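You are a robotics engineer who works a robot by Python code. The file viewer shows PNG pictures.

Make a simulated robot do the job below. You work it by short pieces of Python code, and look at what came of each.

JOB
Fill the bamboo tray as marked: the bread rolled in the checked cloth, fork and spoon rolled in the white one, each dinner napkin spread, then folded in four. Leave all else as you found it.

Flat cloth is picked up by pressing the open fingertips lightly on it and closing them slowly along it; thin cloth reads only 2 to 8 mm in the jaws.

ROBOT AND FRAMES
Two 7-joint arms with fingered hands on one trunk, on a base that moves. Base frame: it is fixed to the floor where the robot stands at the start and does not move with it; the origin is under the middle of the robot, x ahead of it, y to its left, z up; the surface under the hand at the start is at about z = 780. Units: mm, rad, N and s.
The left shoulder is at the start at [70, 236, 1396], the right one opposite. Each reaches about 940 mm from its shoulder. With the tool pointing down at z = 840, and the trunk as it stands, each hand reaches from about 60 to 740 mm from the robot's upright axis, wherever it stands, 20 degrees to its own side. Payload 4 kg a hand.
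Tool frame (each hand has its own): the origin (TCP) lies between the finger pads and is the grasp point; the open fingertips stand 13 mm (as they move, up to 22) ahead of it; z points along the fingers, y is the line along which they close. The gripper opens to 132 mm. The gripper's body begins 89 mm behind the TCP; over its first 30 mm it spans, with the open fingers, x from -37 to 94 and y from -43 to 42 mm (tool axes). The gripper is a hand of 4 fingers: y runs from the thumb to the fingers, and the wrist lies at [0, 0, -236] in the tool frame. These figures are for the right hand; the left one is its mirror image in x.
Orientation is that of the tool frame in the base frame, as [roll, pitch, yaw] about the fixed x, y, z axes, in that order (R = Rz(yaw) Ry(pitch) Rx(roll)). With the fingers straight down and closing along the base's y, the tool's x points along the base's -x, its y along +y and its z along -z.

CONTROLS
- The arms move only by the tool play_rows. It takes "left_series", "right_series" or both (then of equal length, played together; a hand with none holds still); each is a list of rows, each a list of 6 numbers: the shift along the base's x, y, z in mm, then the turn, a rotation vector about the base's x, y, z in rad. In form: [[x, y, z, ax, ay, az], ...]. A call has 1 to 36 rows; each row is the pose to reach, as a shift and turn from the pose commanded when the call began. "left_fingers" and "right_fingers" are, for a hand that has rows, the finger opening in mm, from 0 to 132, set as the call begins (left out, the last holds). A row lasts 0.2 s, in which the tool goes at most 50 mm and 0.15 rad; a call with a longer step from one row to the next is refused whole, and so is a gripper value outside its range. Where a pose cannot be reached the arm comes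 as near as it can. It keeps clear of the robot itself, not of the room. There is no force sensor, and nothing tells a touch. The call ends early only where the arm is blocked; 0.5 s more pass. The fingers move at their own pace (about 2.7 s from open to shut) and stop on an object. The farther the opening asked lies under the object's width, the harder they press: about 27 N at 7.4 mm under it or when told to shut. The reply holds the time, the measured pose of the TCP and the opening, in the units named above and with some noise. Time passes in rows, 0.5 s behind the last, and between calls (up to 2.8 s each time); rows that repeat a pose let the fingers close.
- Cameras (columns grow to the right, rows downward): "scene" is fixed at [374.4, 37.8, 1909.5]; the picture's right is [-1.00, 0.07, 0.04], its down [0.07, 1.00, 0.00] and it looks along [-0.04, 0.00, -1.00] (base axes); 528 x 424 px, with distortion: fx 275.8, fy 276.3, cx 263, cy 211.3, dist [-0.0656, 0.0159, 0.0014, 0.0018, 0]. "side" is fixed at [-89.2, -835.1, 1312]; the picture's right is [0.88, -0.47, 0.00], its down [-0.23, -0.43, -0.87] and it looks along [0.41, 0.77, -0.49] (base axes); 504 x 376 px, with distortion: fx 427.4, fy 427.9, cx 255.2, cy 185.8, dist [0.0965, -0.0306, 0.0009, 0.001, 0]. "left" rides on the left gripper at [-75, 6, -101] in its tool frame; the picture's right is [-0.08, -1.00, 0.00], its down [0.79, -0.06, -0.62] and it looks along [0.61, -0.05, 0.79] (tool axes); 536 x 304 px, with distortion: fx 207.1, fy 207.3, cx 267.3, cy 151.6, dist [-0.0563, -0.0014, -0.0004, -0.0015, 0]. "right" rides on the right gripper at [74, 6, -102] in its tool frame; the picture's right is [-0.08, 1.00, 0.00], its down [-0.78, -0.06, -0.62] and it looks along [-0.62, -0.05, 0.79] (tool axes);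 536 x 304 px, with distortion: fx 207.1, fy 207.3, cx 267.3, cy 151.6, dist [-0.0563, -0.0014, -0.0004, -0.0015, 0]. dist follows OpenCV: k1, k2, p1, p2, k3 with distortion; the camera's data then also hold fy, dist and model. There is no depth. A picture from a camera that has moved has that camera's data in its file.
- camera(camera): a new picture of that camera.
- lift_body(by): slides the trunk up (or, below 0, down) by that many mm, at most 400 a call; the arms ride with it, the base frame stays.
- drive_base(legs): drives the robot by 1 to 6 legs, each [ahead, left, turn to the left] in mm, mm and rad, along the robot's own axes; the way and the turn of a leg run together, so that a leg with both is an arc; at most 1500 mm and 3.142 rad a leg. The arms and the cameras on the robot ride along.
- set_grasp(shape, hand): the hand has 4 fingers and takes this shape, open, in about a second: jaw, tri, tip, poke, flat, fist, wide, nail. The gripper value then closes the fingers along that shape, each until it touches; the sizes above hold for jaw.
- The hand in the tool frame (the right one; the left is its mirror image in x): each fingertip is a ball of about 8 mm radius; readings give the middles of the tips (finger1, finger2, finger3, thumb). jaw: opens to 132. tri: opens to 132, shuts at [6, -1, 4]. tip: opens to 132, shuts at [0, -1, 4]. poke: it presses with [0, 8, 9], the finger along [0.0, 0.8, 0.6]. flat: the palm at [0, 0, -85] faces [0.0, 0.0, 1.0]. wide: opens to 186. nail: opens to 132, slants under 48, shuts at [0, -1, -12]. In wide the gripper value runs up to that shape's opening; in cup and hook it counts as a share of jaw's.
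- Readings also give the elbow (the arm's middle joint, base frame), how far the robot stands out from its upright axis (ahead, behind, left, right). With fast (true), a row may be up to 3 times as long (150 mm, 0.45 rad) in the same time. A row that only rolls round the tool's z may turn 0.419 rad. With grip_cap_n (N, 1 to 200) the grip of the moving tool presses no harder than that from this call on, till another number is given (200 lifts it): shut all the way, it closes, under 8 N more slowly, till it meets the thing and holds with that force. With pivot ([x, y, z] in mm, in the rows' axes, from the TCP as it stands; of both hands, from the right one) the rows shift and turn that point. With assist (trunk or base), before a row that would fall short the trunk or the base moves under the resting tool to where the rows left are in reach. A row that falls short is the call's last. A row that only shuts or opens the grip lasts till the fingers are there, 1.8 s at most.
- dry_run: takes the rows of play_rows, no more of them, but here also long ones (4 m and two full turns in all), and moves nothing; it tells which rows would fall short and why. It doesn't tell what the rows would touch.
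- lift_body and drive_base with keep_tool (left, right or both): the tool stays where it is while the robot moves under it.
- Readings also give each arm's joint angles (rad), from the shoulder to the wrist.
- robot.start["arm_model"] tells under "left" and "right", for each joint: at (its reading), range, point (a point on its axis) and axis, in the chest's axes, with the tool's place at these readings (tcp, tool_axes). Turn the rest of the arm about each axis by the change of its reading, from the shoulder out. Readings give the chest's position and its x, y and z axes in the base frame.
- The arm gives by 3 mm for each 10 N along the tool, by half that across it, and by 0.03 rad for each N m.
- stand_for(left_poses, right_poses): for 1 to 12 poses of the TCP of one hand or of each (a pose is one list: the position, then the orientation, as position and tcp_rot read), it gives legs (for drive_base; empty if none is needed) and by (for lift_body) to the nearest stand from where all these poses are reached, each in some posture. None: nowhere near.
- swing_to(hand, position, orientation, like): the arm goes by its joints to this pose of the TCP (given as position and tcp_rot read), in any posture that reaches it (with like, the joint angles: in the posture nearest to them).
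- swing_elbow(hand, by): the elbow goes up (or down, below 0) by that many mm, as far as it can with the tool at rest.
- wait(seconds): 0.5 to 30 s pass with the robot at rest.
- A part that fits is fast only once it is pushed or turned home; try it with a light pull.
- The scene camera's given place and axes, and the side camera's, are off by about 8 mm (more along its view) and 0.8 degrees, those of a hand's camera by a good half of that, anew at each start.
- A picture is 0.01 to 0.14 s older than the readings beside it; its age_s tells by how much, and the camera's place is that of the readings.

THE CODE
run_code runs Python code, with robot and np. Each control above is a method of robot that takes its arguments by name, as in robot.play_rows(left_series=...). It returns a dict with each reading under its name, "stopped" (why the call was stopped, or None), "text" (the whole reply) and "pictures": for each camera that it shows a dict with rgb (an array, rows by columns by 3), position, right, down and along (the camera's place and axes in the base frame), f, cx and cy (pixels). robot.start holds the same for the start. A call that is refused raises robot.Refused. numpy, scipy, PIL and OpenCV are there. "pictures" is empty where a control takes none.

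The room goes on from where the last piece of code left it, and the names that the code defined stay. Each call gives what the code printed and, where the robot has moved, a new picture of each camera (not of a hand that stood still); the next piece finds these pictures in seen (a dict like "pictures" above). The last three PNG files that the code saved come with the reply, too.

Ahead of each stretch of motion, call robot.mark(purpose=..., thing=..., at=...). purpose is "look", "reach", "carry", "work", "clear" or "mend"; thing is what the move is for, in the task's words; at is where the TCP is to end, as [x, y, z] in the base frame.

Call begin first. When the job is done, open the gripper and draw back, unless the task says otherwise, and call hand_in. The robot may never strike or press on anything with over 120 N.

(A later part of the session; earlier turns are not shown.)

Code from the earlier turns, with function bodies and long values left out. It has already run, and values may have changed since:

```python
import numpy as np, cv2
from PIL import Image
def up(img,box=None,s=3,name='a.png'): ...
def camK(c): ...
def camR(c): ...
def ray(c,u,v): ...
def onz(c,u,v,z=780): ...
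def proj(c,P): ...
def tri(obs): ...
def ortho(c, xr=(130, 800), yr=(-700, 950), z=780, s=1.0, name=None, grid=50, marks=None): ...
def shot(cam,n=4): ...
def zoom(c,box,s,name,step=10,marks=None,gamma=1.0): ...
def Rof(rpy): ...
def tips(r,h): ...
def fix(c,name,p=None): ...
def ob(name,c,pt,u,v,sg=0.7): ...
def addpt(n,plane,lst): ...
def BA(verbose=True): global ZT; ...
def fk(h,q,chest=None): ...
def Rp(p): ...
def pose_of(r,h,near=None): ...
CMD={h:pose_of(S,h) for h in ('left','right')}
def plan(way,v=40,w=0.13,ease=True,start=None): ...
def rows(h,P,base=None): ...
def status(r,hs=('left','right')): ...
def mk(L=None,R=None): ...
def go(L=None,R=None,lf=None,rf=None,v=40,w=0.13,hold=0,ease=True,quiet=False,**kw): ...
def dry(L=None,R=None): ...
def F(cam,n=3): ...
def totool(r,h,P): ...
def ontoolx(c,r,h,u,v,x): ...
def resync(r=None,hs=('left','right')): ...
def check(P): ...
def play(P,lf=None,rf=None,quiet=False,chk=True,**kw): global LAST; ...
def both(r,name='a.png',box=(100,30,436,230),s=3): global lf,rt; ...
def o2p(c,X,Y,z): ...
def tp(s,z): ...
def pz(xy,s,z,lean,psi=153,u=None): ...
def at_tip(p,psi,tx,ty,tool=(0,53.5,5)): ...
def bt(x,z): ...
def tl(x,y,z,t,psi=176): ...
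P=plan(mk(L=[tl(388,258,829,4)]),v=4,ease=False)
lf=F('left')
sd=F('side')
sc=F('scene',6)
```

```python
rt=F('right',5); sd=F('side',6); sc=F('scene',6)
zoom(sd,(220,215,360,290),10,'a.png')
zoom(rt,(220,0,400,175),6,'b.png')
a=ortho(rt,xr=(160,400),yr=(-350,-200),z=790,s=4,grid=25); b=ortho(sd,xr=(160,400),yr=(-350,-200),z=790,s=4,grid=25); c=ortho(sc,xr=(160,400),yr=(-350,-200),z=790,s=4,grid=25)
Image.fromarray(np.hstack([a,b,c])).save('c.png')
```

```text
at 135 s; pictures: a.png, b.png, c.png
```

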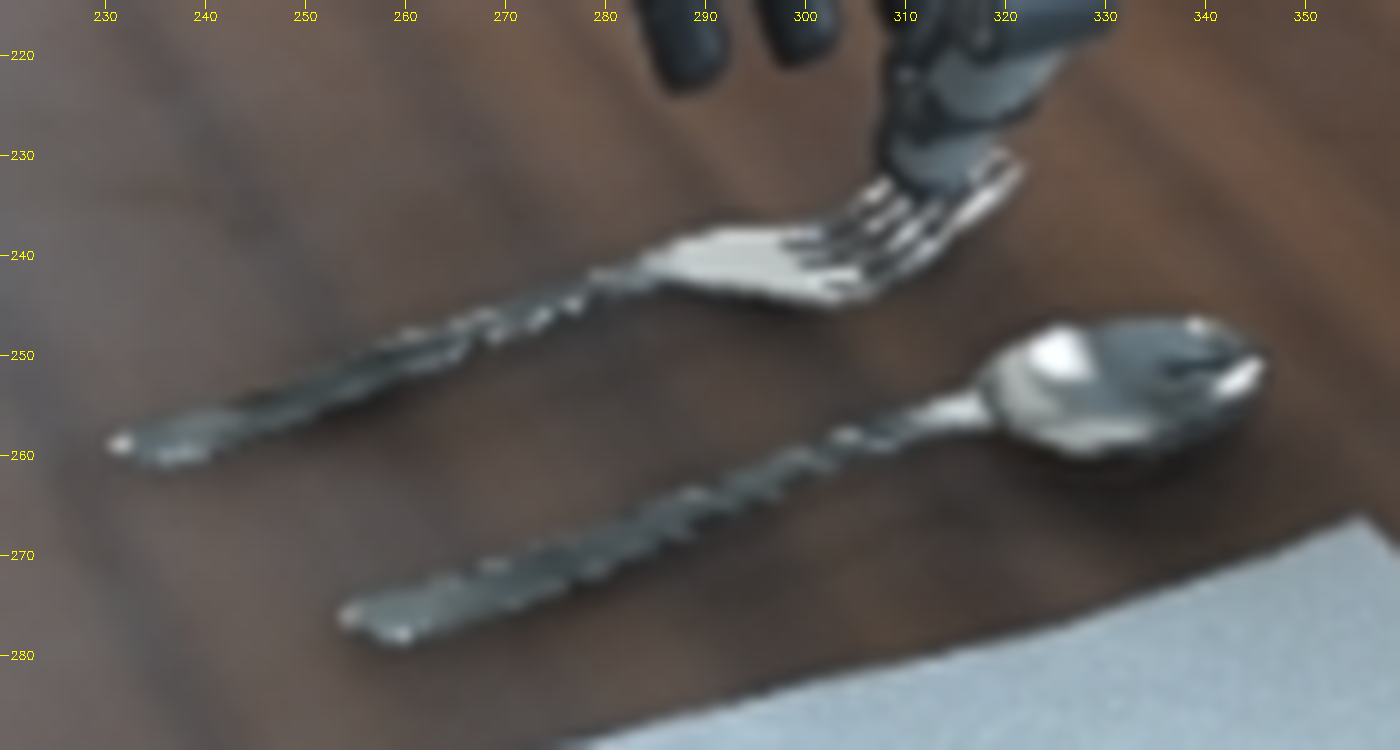

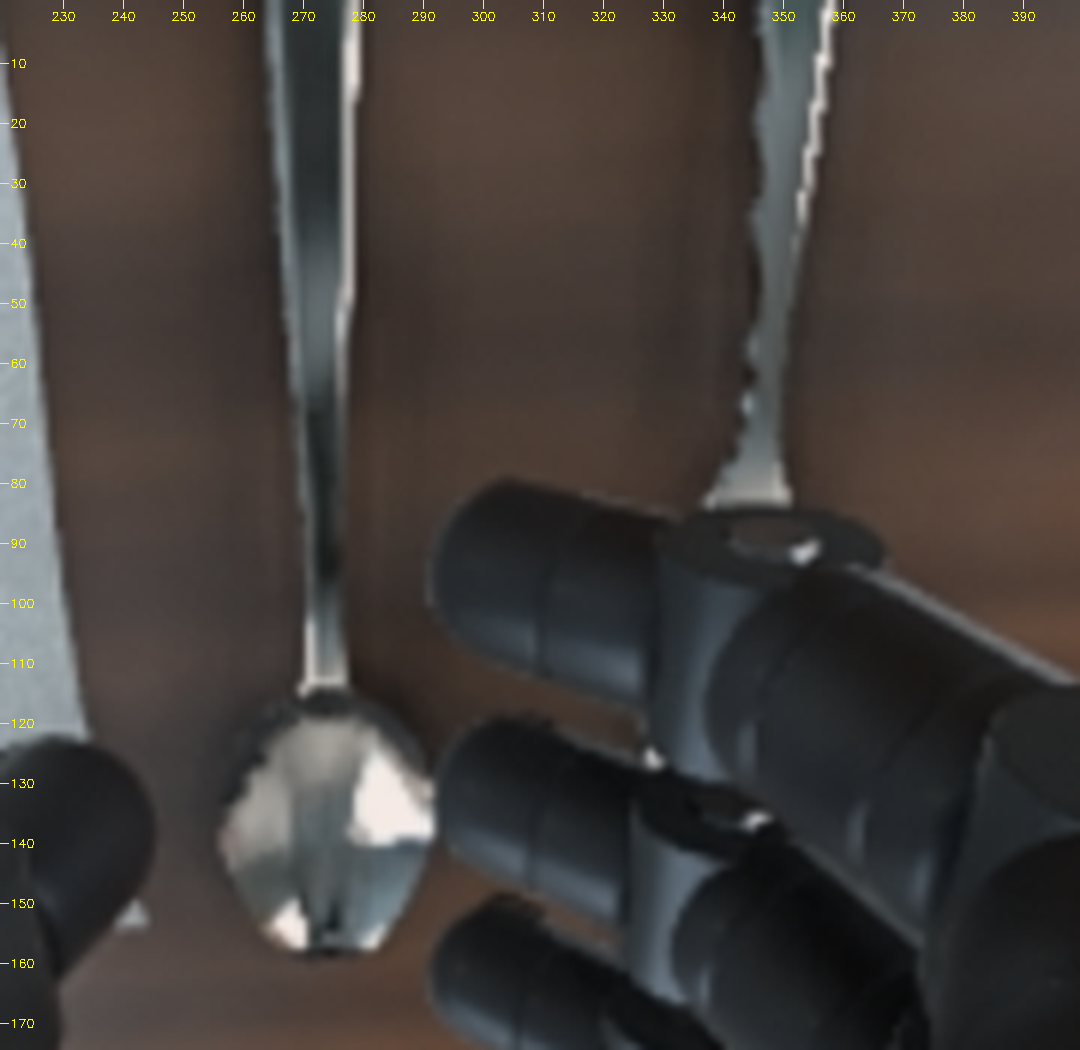

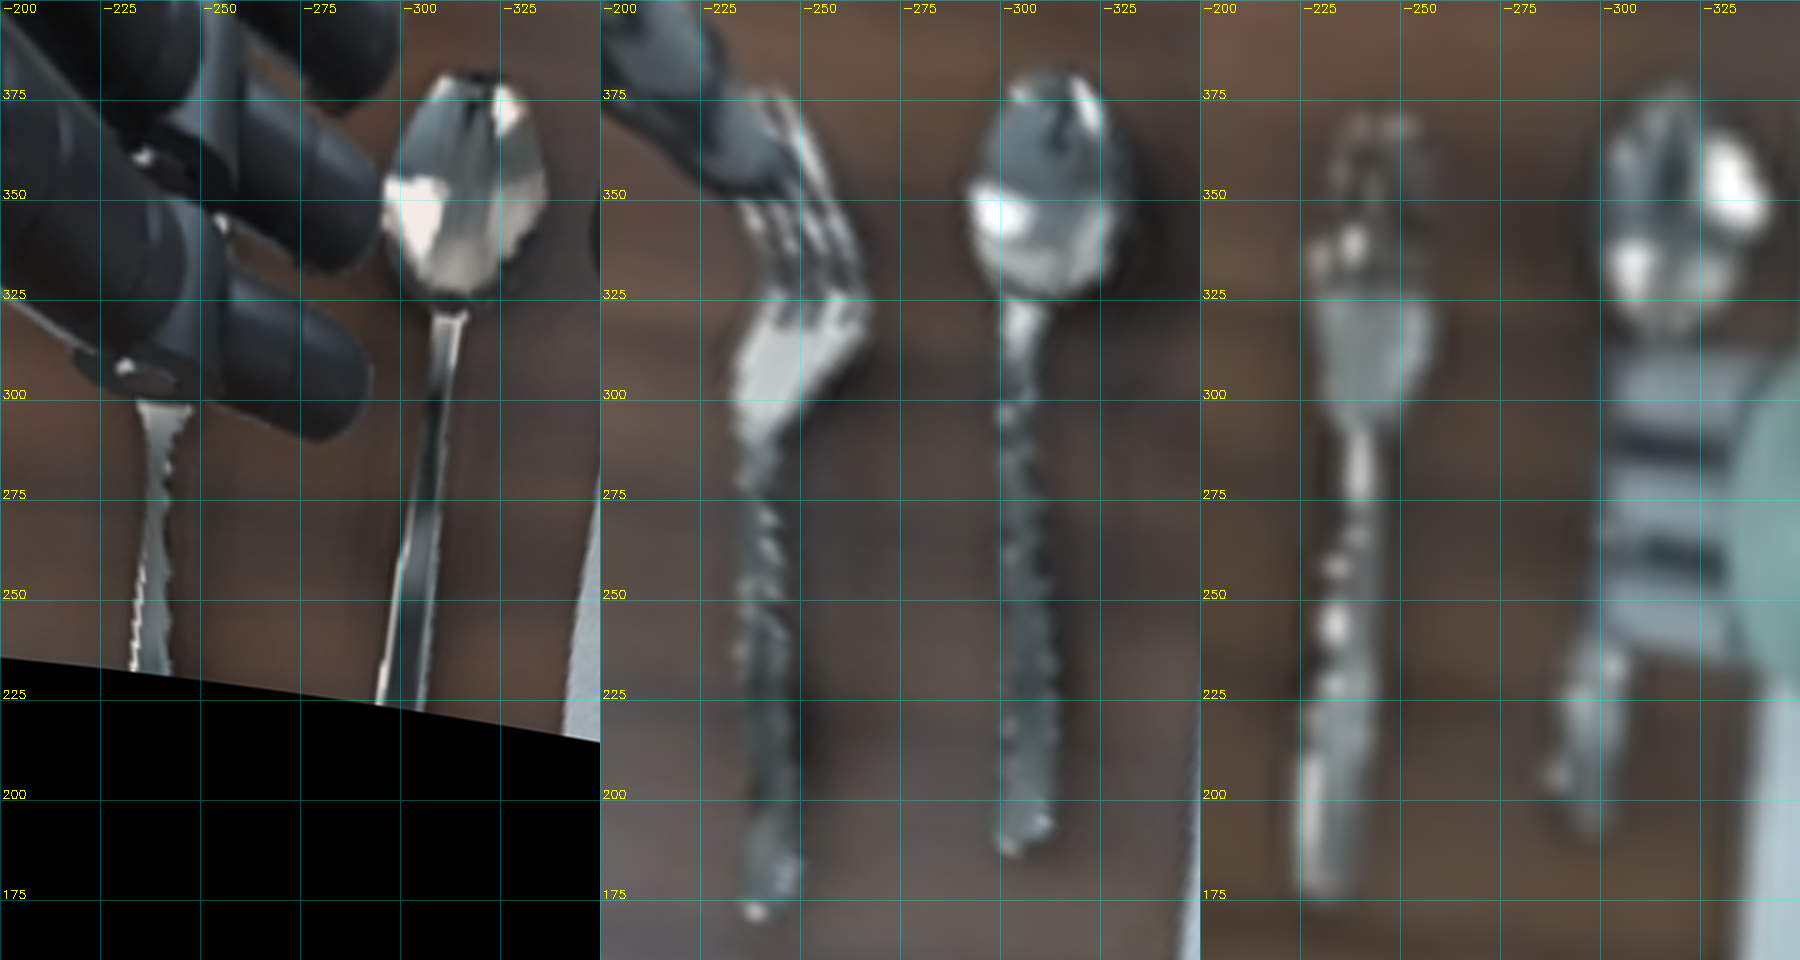

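```python
robot.mark(purpose='reach',thing='spoon',at=[283,-307.5,799])
r=go(R=[[281,-307.5,830,83.2,-0.7,-6],[282.5,-307.5,798.5,83.2,-0.7,-6]],v=[20,10],quiet=True)
rt=F('right'); a=zoom(rt,(170,20,370,230),3,None,step=20)
r=go(R=[[282.5,-307.5,798.4,83.2,-0.7,-6]],rf=0,hold=4,grip_cap_n=7.5)
rt=F('right'); b=zoom(rt,(170,20,370,230),3,None,step=20); Image.fromarray(np.hstack([a,b])).save('a.png'); print(tips(r,'right'))
```

```text
right at [ 281.3 -308.5  799.4   83.5   -0.9   -5.8] err [-1.2 -1.   1.   0.3 -0.2  0.2] w 1.8 q [1.07, 1.11, -2.14, 2.07, -0.59, -0.71, 0.78] elb [ 218. -537. 1296.]
   tips [[23.4, 8.8, 5.2], [0.4, 8.8, 5.5], [-22.9, 9.0, 5.2], [0.6, -10.3, 4.1]]
[[ 259.7 -297.2  791.8]
 [ 282.5 -299.8  793.8]
 [ 305.5 -302.2  796.5]
 [ 280.  -318.7  795.3]]
at 139 s; pictures: scene, right, side, a.png
```

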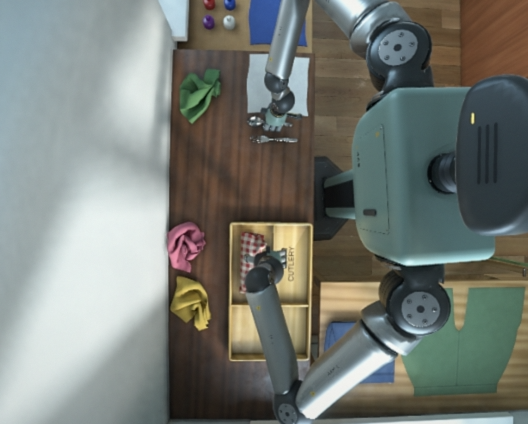

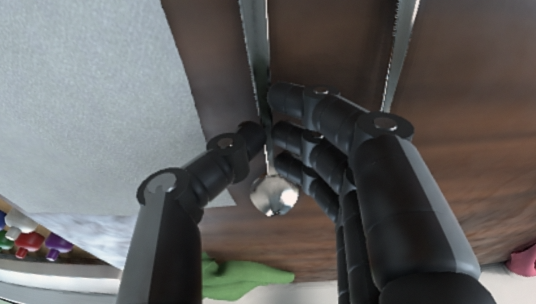

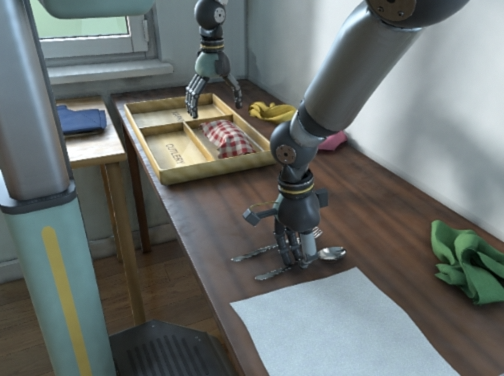

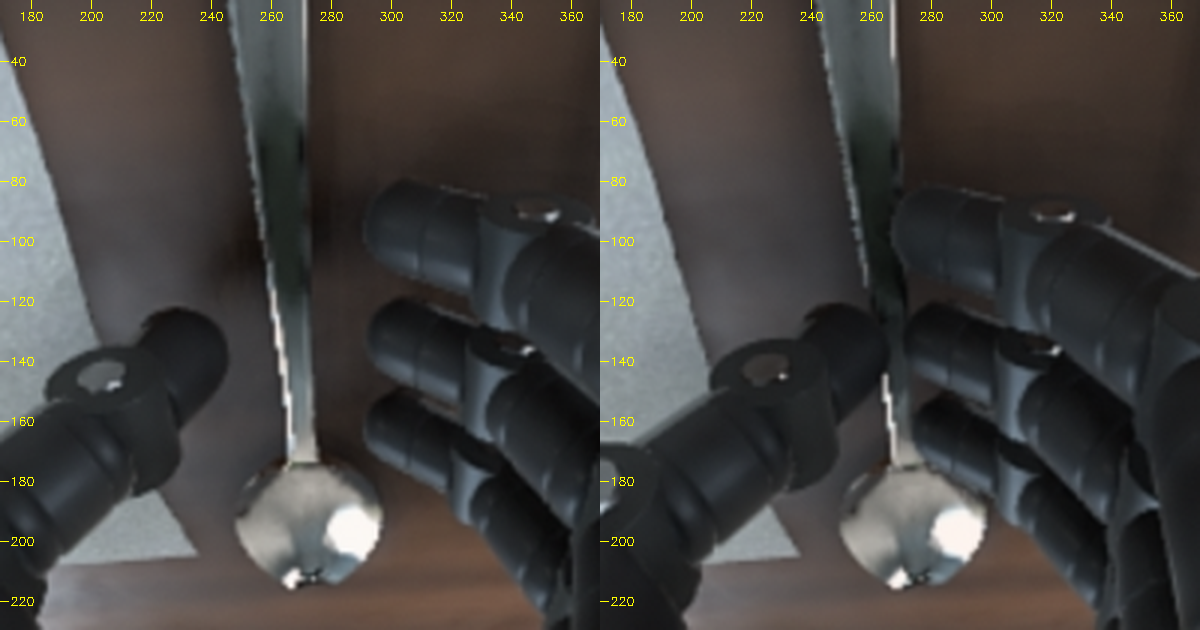

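```python
robot.mark(purpose='carry',thing='spoon',at=[326,-478,801])
r=go(R=[[283,-310,830,83.2,-0.7,-6]],v=9)
rt=F('right'); zoom(rt,(170,20,370,230),3,'a.png',step=20)
sd=F('side'); zoom(sd,(220,200,380,300),6,'b.png')
```

```text
right at [ 283.1 -308.8  829.6   83.5   -0.9   -5.8] err [ 0.1  1.2 -0.4  0.3 -0.2  0.2] w 0.0 q [1.12, 1.17, -2.11, 2.15, -0.69, -0.71, 0.83] elb [ 207. -544. 1310.]
   tips [[23.4, 2.8, 3.5], [0.4, 8.1, 5.3], [-22.0, 4.5, 4.0], [-0.5, -6.2, 1.5]]
at 141 s; pictures: scene, right, side, a.png, b.png
```

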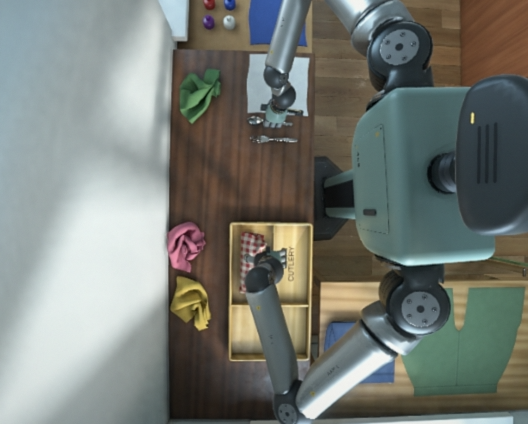

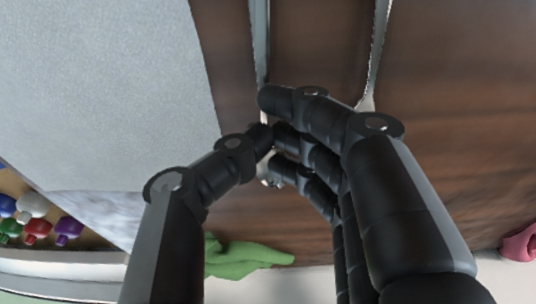

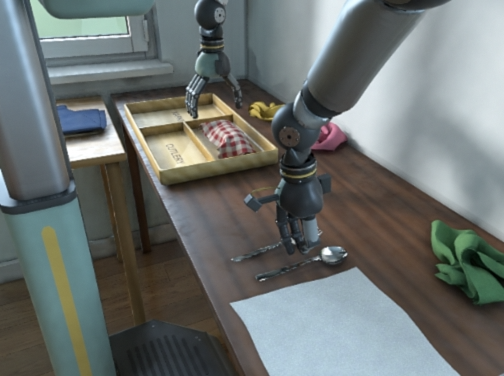

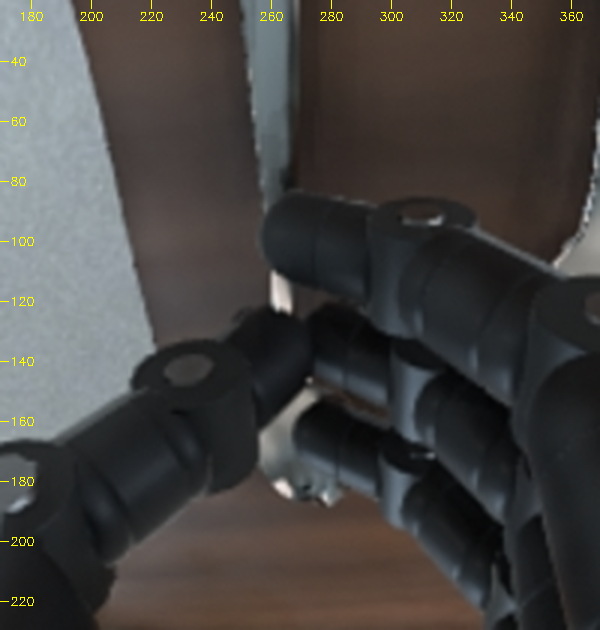

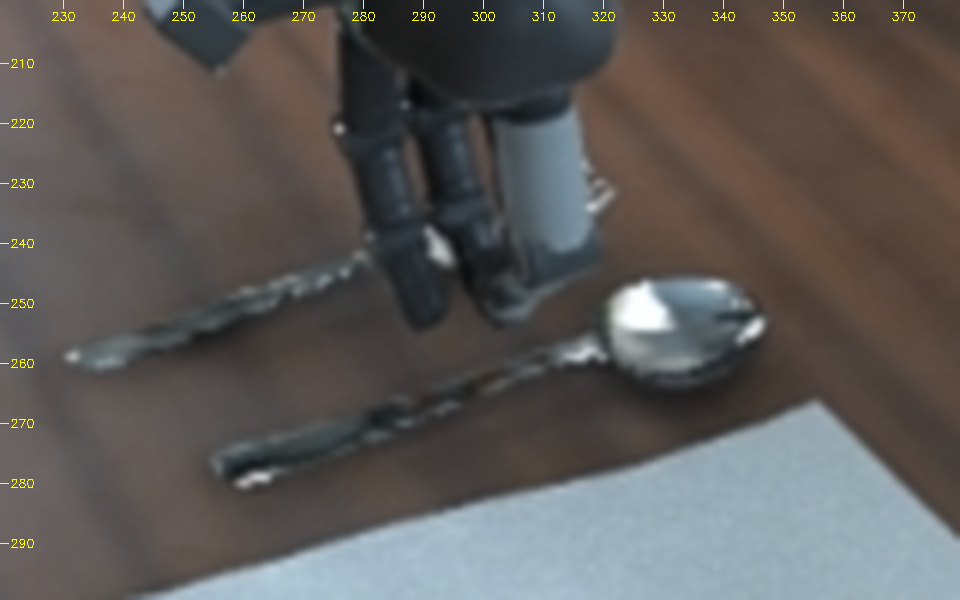

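```python
rt=F('right')
for u,v in [(259,30),(261,75),(264,118)]: print(onz(rt,u,v,789))
print(onz(sd,256,277.5,782),onz(sd,320,257.5,792))
```

```text
[ 237.7 -305.6  789. ]
[ 264.3 -310.2  789. ]
[ 298.2 -315.3  789. ]
[ 193.4 -298.5  782. ] [ 322.5 -315.8  792. ]
at 141 s; pictures: none, as the robot has not moved
```

```python
robot.mark(purpose='mend',thing='spoon',at=[284,-312,794])
P=plan(mk(R=[[284,-312,812,81.5,0,-2],[284,-312,793.6,81.5,0,-1]]),v=[6,7]); 
r=play(P,rf=26,grip_cap_n=200)
r=go(R=[[284,-312,793.8,81.5,0,-1]],rf=0,hold=4,grip_cap_n=7.5); print(tips(r,'right'))
robot.mark(purpose='carry',thing='spoon',at=[326,-478,797])
r=go(R=[[285,-314,822,81.5,0,-1]],v=8)
rt=F('right'); zoom(rt,(170,20,370,230),3,'a.png',step=20)
sd=F('side'); zoom(sd,(220,200,380,300),6,'b.png')
```

```text
right at [ 285.5 -311.1  794.5   81.9   -0.1   -0.7] err [ 1.5  0.9  0.9  0.4 -0.1  0.3] w 25.2 q [1.07, 1.09, -2.1, 2.01, -0.7, -0.58, 0.86] elb [ 227. -532. 1295.]
   tips [[22.7, 20.3, 4.7], [0.4, 21.2, 4.7], [-22.7, 21.2, 5.1], [0.1, -23.0, 3.7]]
right at [ 283.8 -312.6  795.1   81.9   -0.3   -0.7] err [-0.2 -0.6  1.3  0.4 -0.3  0.3] w 0.2 q [1.07, 1.09, -2.1, 2.0, -0.7, -0.59, 0.86] elb [ 226. -532. 1294.]
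   tips [[23.9, 5.8, 3.5], [0.0, 8.4, 5.0], [-23.2, 5.4, 4.2], [0.2, -5.7, 1.9]]
[[ 261.  -303.5  791.3]
 [ 285.  -304.3  790.1]
 [ 307.6 -310.5  791.2]
 [ 282.8 -318.2  793.2]]
right at [ 285.4 -314.7  821.8   81.9   -0.1   -0.7] err [ 0.4 -0.7 -0.2  0.4 -0.1  0.3] w 0.2 q [1.14, 1.13, -2.1, 2.08, -0.77, -0.58, 0.9] elb [ 218. -539. 1310.]
   tips [[23.2, 4.8, 5.0], [0.0, 8.6, 5.9], [-22.2, 4.2, 5.8], [0.6, -6.0, 2.9]]
at 146 s; pictures: scene, right, side, a.png, b.png
```

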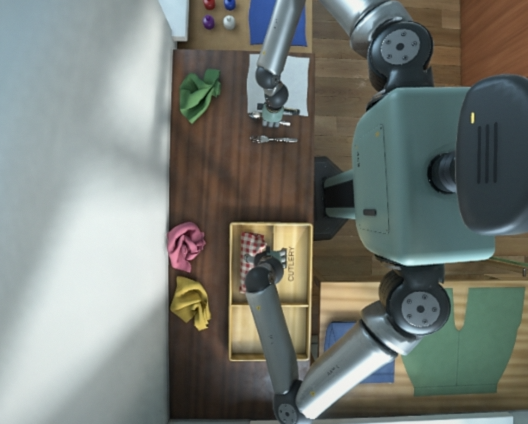

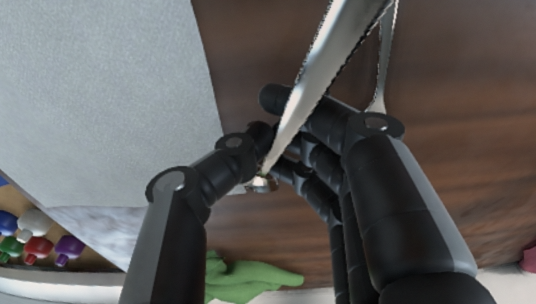

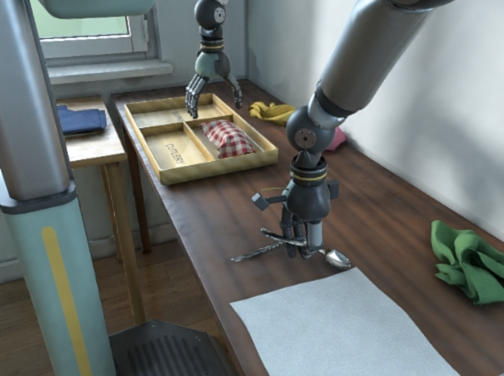

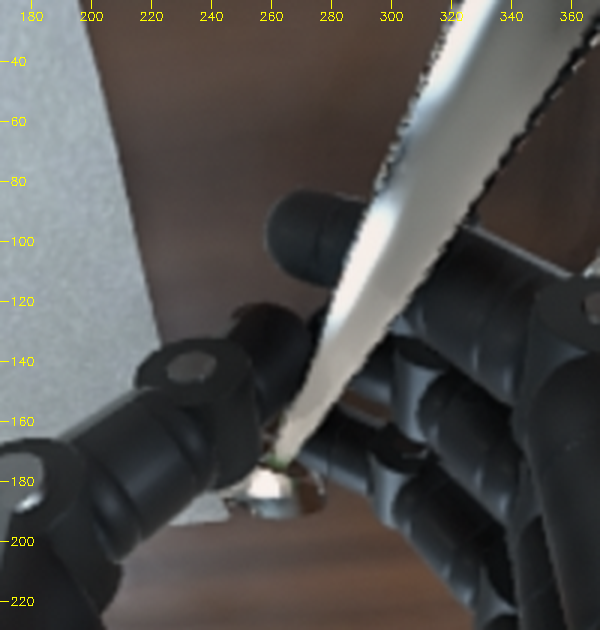

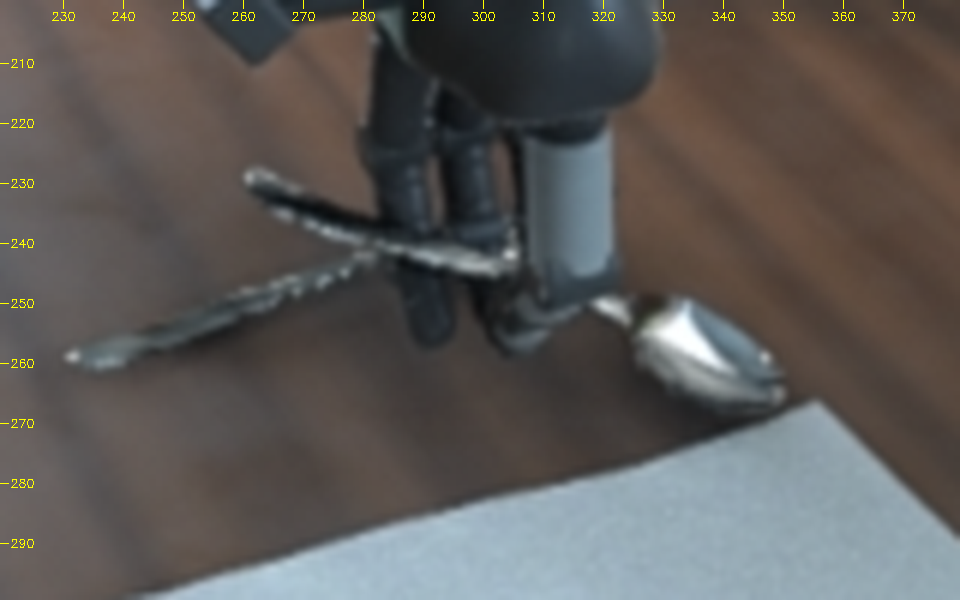

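```python
robot.mark(purpose='mend',thing='spoon',at=[305,-315,845])
r=go(R=[[284,-313,795.5,81.5,0,-1]],v=7,quiet=True)
P=plan(mk(R=[[286,-313,820,81.5,0,0],[305,-315,845,81.5,0,0]]),v=12); P['right']=np.vstack([[CMD['right']]*3,P['right']])
r=play(P,rf=40,grip_cap_n=200,quiet=True)
r=robot.set_grasp(shape='nail',hand='right'); LAST=r; print(r['text'])
rt=F('right'); zoom(rt,(100,0,440,260),3,'a.png',step=20,marks=proj(rt,tips(r,'right')))
sd=F('side'); zoom(sd,(220,170,380,300),6,'b.png')
```

```text
clock: 152.1
left_position: [339.7, 214.6, 924.8]
left_tcp_rot: [-3.139, 0.003, -1.633]
left_width: 114.5
left_shape: jaw
left_fingertips: [[-22.5, 65.5, 5.1], [0.0, 64.9, 5.9], [23.3, 66.2, 6.3], [0.2, -67.2, 4.0]]
left_joint angles: [1.302, 0.873, -1.859, 2.225, -1.272, -0.442, -0.323]
left_elbow: [304.3, 481.9, 1320.8]
right_position: [305.5, -316.1, 846.2]
right_tcp_rot: [-3.139, -0.003, 2.999]
right_width: 131.4
right_shape: nail
right_fingertips: [[22.6, 96.8, -7.2], [0.2, 72.5, 6.0], [-21.7, 96.3, -8.4], [0.2, -71.9, 5.1]]
right_joint angles: [1.192, 1.141, -2.04, 2.094, -0.894, -0.517, 0.949]
right_elbow: [221.6, -540.1, 1319.3]
trunk travel left (down, up): [-875.0, 65.0]
robot x, y, heading: [-1.1, 3.2, -0.001]
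stands out: [433.0, 288.0, 556.0, 618.0]
chest position: [4.2, -0.5, 1395.5]
chest axes: [[1.0, 0.0, -0.0027], [0.0, 1.0, 0.0004], [0.0027, -0.0004, 1.0]]
at 152 s; pictures: scene, right, side, a.png, b.png
```

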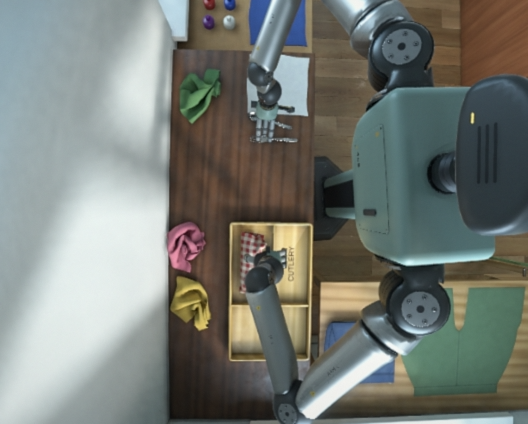

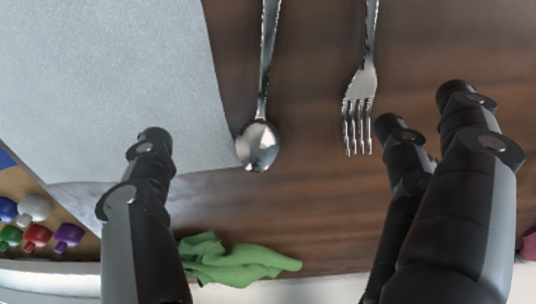

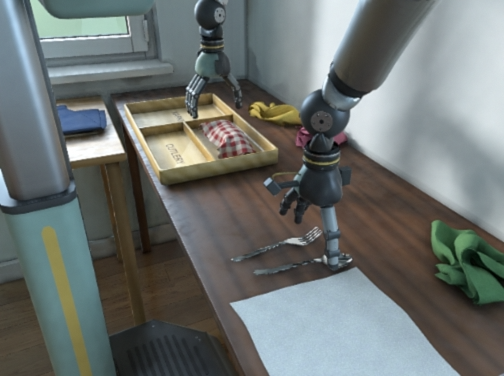

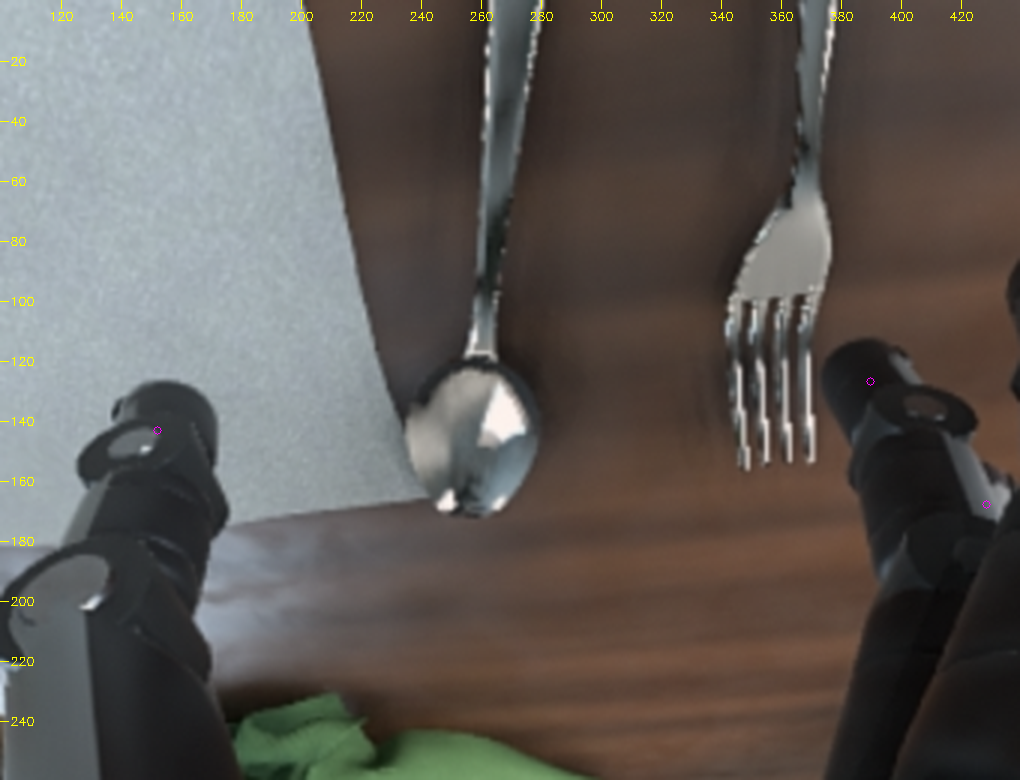

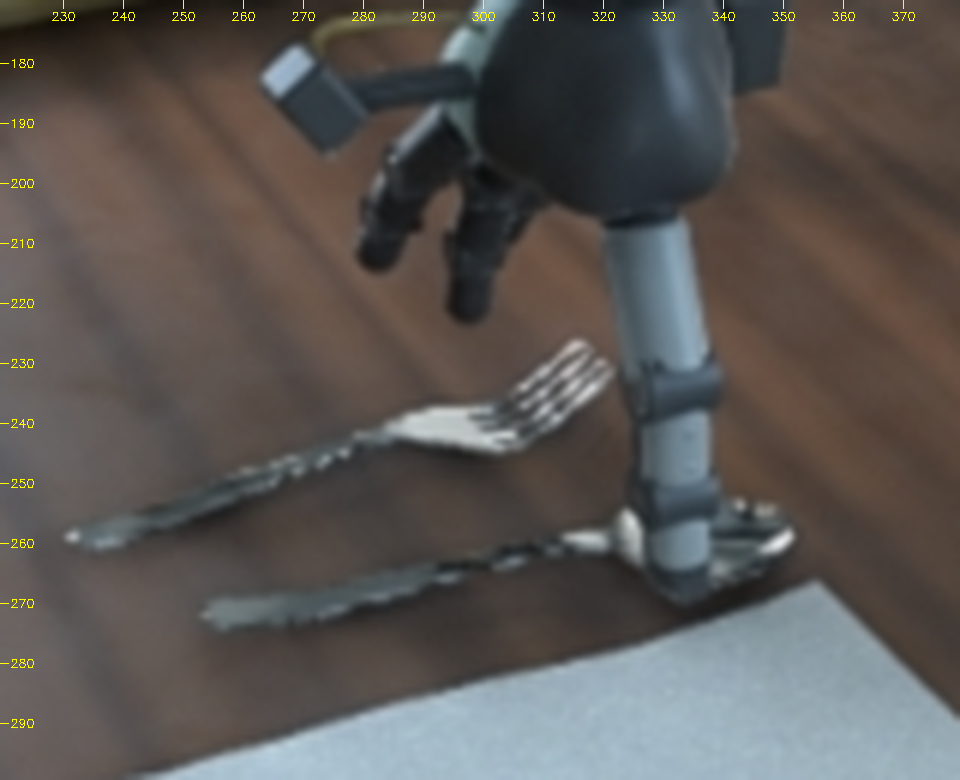

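```python
L_=[onz(rt,u,v,z) for u,v,z in [(271,2,789),(265,60,791),(260.5,115,793),(257,172,794)]]; print(L_)
d=L_[2]-L_[0]; ang=np.degrees(np.arctan2(d[1],d[0])); print(ang)
gs=L_[2][:2]-11*d[:2]/np.linalg.norm(d[:2]); print(gs)
robot.mark(purpose='mend',thing='spoon',at=[gs[0],gs[1],790])
r=go(R=[[gs[0],gs[1],822,ang+90,0,0]],rf=18,v=3,hold=3)
rt=F('right'); zoom(rt,(100,0,440,260),3,'a.png',step=20,marks=proj(rt,tips(r,'right')))
sd=F('side'); zoom(sd,(220,170,380,300),6,'b.png')
```

```text
[array([ 243.1, -300.1,  789. ]), array([ 275.7, -311.5,  791. ]), array([ 315.9, -324.6,  793. ]), array([ 376., -343.,  794.])]
-18.601491120205292
[ 305.5 -321.1]
right at [ 305.3 -320.9  821.9   71.8   -0.2    0.2] err [-0.2  0.2 -0.1  0.4 -0.2  0.2] w 18.4 q [1.16, 1.12, -2.06, 2.03, -0.82, -0.51, 1.07] elb [ 224. -536. 1308.]
   tips [[22.9, 98.8, -9.1], [0.3, 16.2, -11.7], [-23.1, 101.2, -11.1], [-0.3, -19.3, -13.5]]
at 155 s; pictures: scene, right, side, a.png, b.png
```

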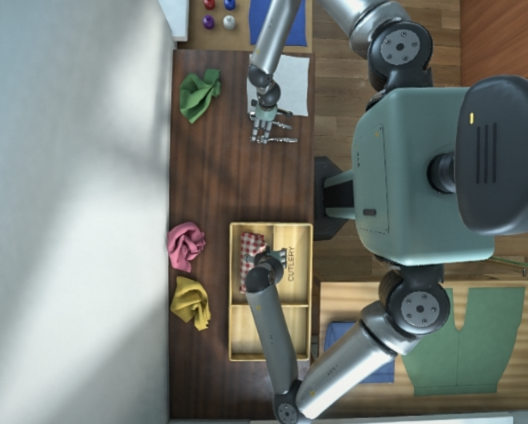

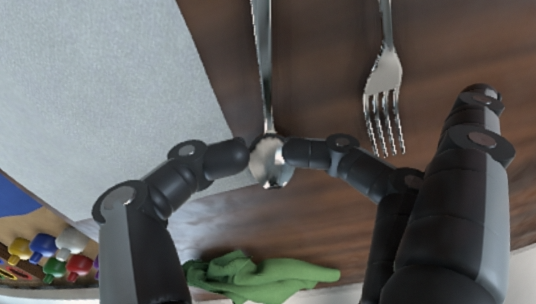

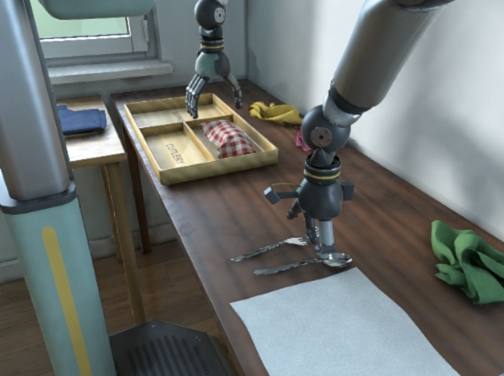

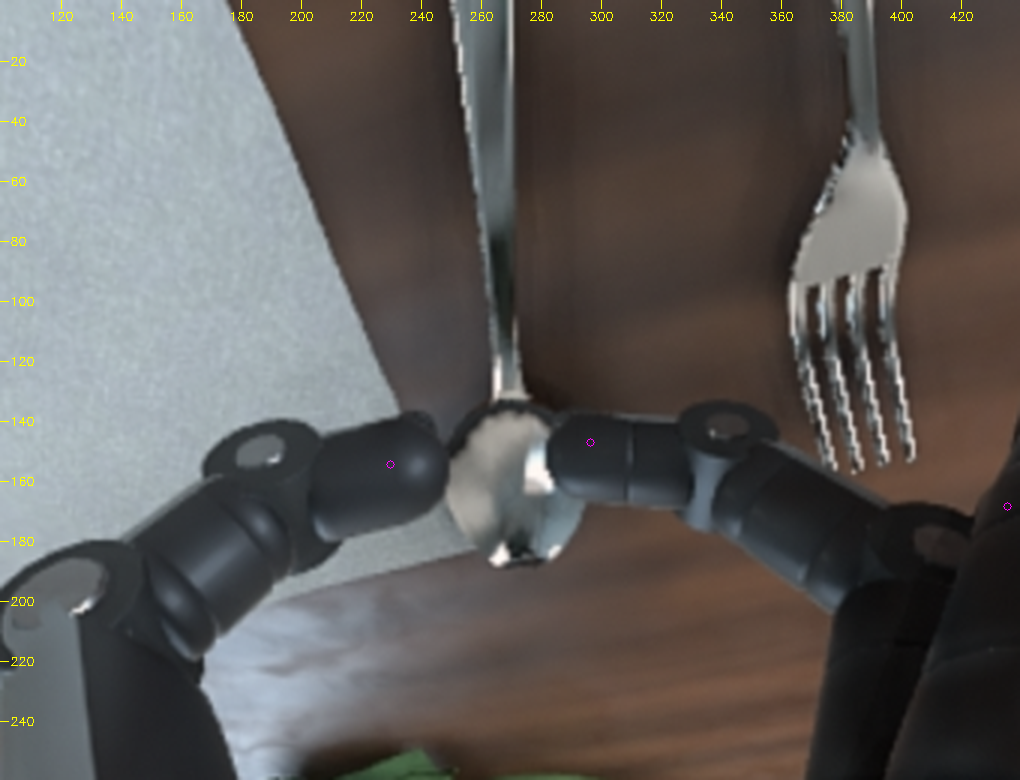

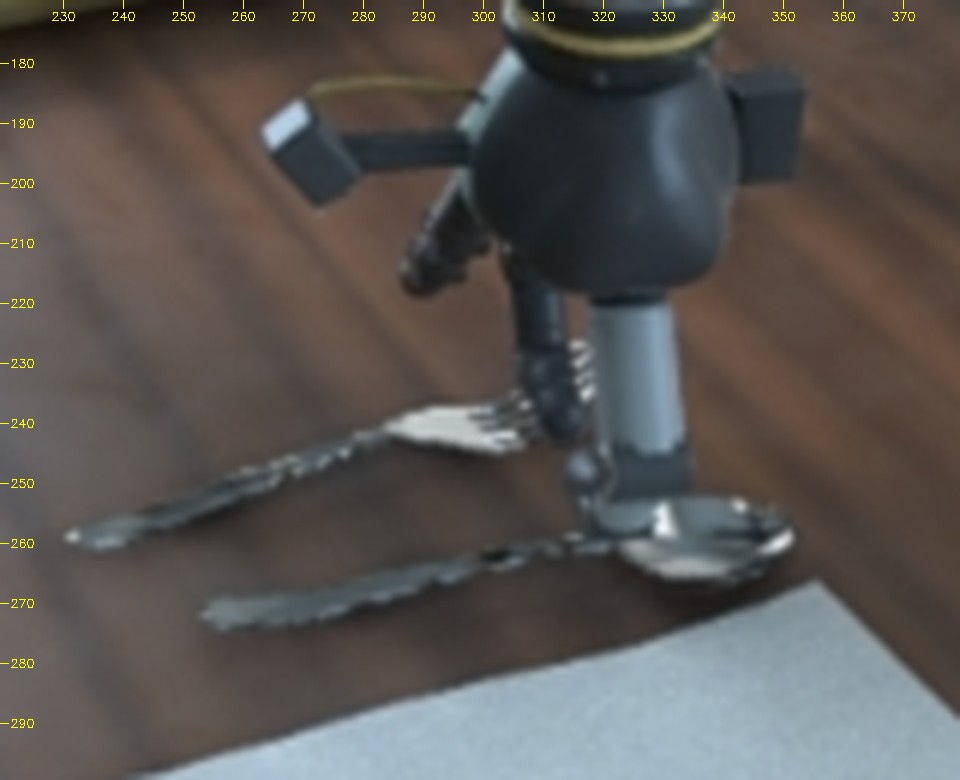

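```python
rtS=rt
print(tri([(rt,387,50),(sd,285.5,241)]), tri([(rt,269,133),(sd,321,259.5)]))
robot.mark(purpose='reach',thing='fork',at=[282,-240,785])
r=go(R=[[282,-240,815,87,0,0]],v=18)
rt=F('right'); zoom(rt,(100,0,440,260),3,'a.png',step=20,marks=proj(rt,tips(r,'right')))
```

```text
(array([ 294.5, -237.7,  788.9]), [1.0346301697191638, 1.0346301697192253]) (array([ 318.7, -324.6,  795.4]), [0.49397184100808994, 0.493971841007972])
right at [ 281.1 -239.8  814.7   87.4    0.    -0. ] err [-0.9  0.2 -0.3  0.4  0.  -0. ] w 18.2 q [1.11, 0.9, -2.08, 2.08, -0.88, -0.65, 1.06] elb [ 278. -489. 1276.]
   tips [[23.0, 102.7, -12.2], [-0.4, 16.9, -10.8], [-23.1, 101.2, -11.1], [-0.1, -18.4, -11.7]]
at 157 s; pictures: scene, right, side, a.png
```

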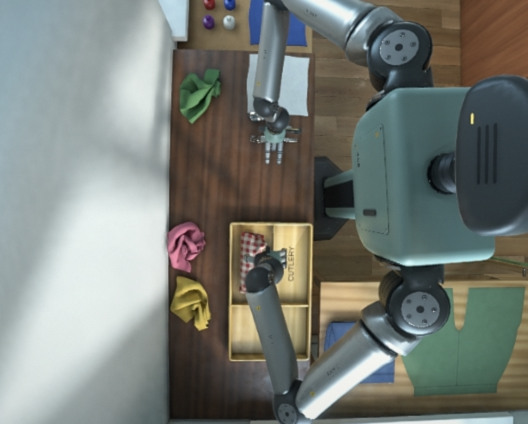

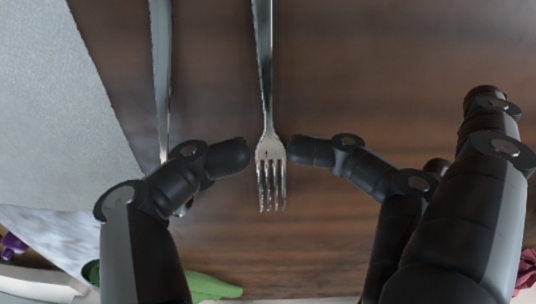

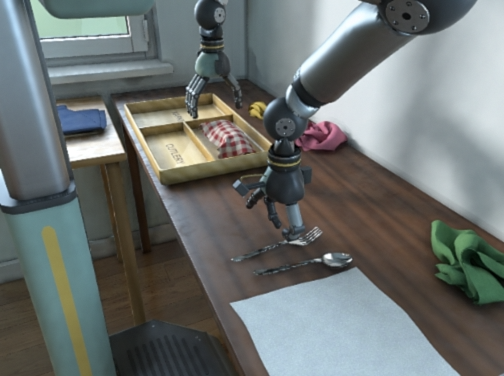

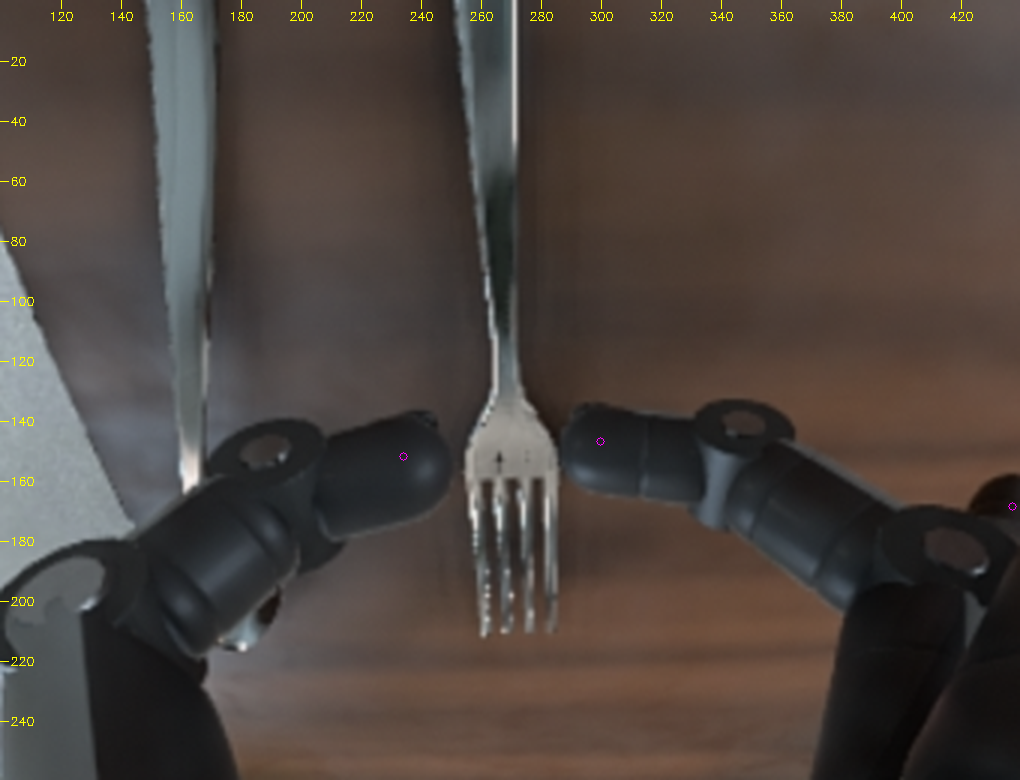

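```python
print('junction',tri([(rt,269,130),(rtS,387,50)]))
print('tine roots',tri([(rt,271,159),(rtS,382,93)]))
print('tine tips',tri([(rt,272,211),(rtS,390,156)]))
# handle: intersect the centre line of one view with the plane of the other
def online(c1,p,c2,a,b):
    n=np.cross(ray(c2,*a),ray(c2,*b)); d=ray(c1,*p); o=np.array(c1['position']); return o+d*((np.array(c2['position'])-o)@n)/(d@n)
for p in [(387,35),(386.5,20),(385.5,2)]: print(online(rtS,p,rt,(265,60),(268.5,120)))
print('spoon');
for p in [(162.5,150),(162.5,120),(162,80),(160.5,20)]: print(online(rt,p,rtS,(261,2),(269,130)))
```

```text
junction (array([ 293.1, -239.9,  791. ]), [1.625180111134692, 1.6251801111346227])
tine roots (array([ 324.3, -242.3,  784.7]), [0.9169419917484702, 0.9169419917485723])
tine tips (array([ 367.6, -246.9,  803.5]), [0.2885395430745396, 0.28853954307469953])
[ 285.1 -239.8  794.8]
[ 277.4 -239.3  794.6]
[ 268.8 -238.7  794.1]
spoon
[ 290.6 -314.2  802.8]
[ 270.8 -307.3  797.6]
[ 247.2 -299.1  792.9]
[ 217.5 -288.6  789.4]
at 157 s; pictures: none, as the robot has not moved
```

```python
robot.mark(purpose='reach',thing='fork',at=[283,-239,785])
r=go(R=[[283,-239,785,86,0,0]],v=9,quiet=True)
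rt=F('right'); a=zoom(rt,(170,20,370,230),3,None,step=20)
r=go(R=[[283,-239,785.1,86,0,0]],rf=0,hold=4,grip_cap_n=5); print(tips(r,'right'))
rt=F('right'); b=zoom(rt,(170,20,370,230),3,None,step=20)
robot.mark(purpose='carry',thing='fork',at=[326,-478,787])
r=go(R=[[283,-239,812,86,0,0]],v=8)
rt=F('right'); c=zoom(rt,(170,20,370,230),3,None,step=20); Image.fromarray(np.hstack([a,b,c])).save('a.png')
sd=F('side'); zoom(sd,(200,170,360,300),6,'b.png')
```

```text
right at [ 282.1 -238.7  785.9   86.3    0.1    0.1] err [-0.9  0.3  0.8  0.3  0.1  0.1] w 0.0 q [1.05, 0.87, -2.08, 1.99, -0.8, -0.64, 1.01] elb [ 276. -483. 1262.]
   tips [[23.7, 87.1, -1.8], [-0.4, 7.1, -10.5], [-23.0, 91.8, -3.0], [0.3, -10.8, -11.9]]
[[ 264.1 -150.3  787.9]
 [ 283.  -231.7  796.4]
 [ 311.  -148.6  789. ]
 [ 281.1 -249.5  797.8]]
right at [ 282.5 -239.2  813.4   86.3   -0.     0.1] err [-0.5 -0.2  1.4  0.3 -0.   0.1] w 0.0 q [1.11, 0.89, -2.08, 2.07, -0.87, -0.64, 1.08] elb [ 278. -489. 1278.]
   tips [[23.3, 82.4, 1.1], [-0.4, 7.1, -10.5], [-23.0, 91.8, -3.0], [0.3, -10.8, -11.9]]
at 163 s; pictures: scene, right, side, a.png, b.png
```

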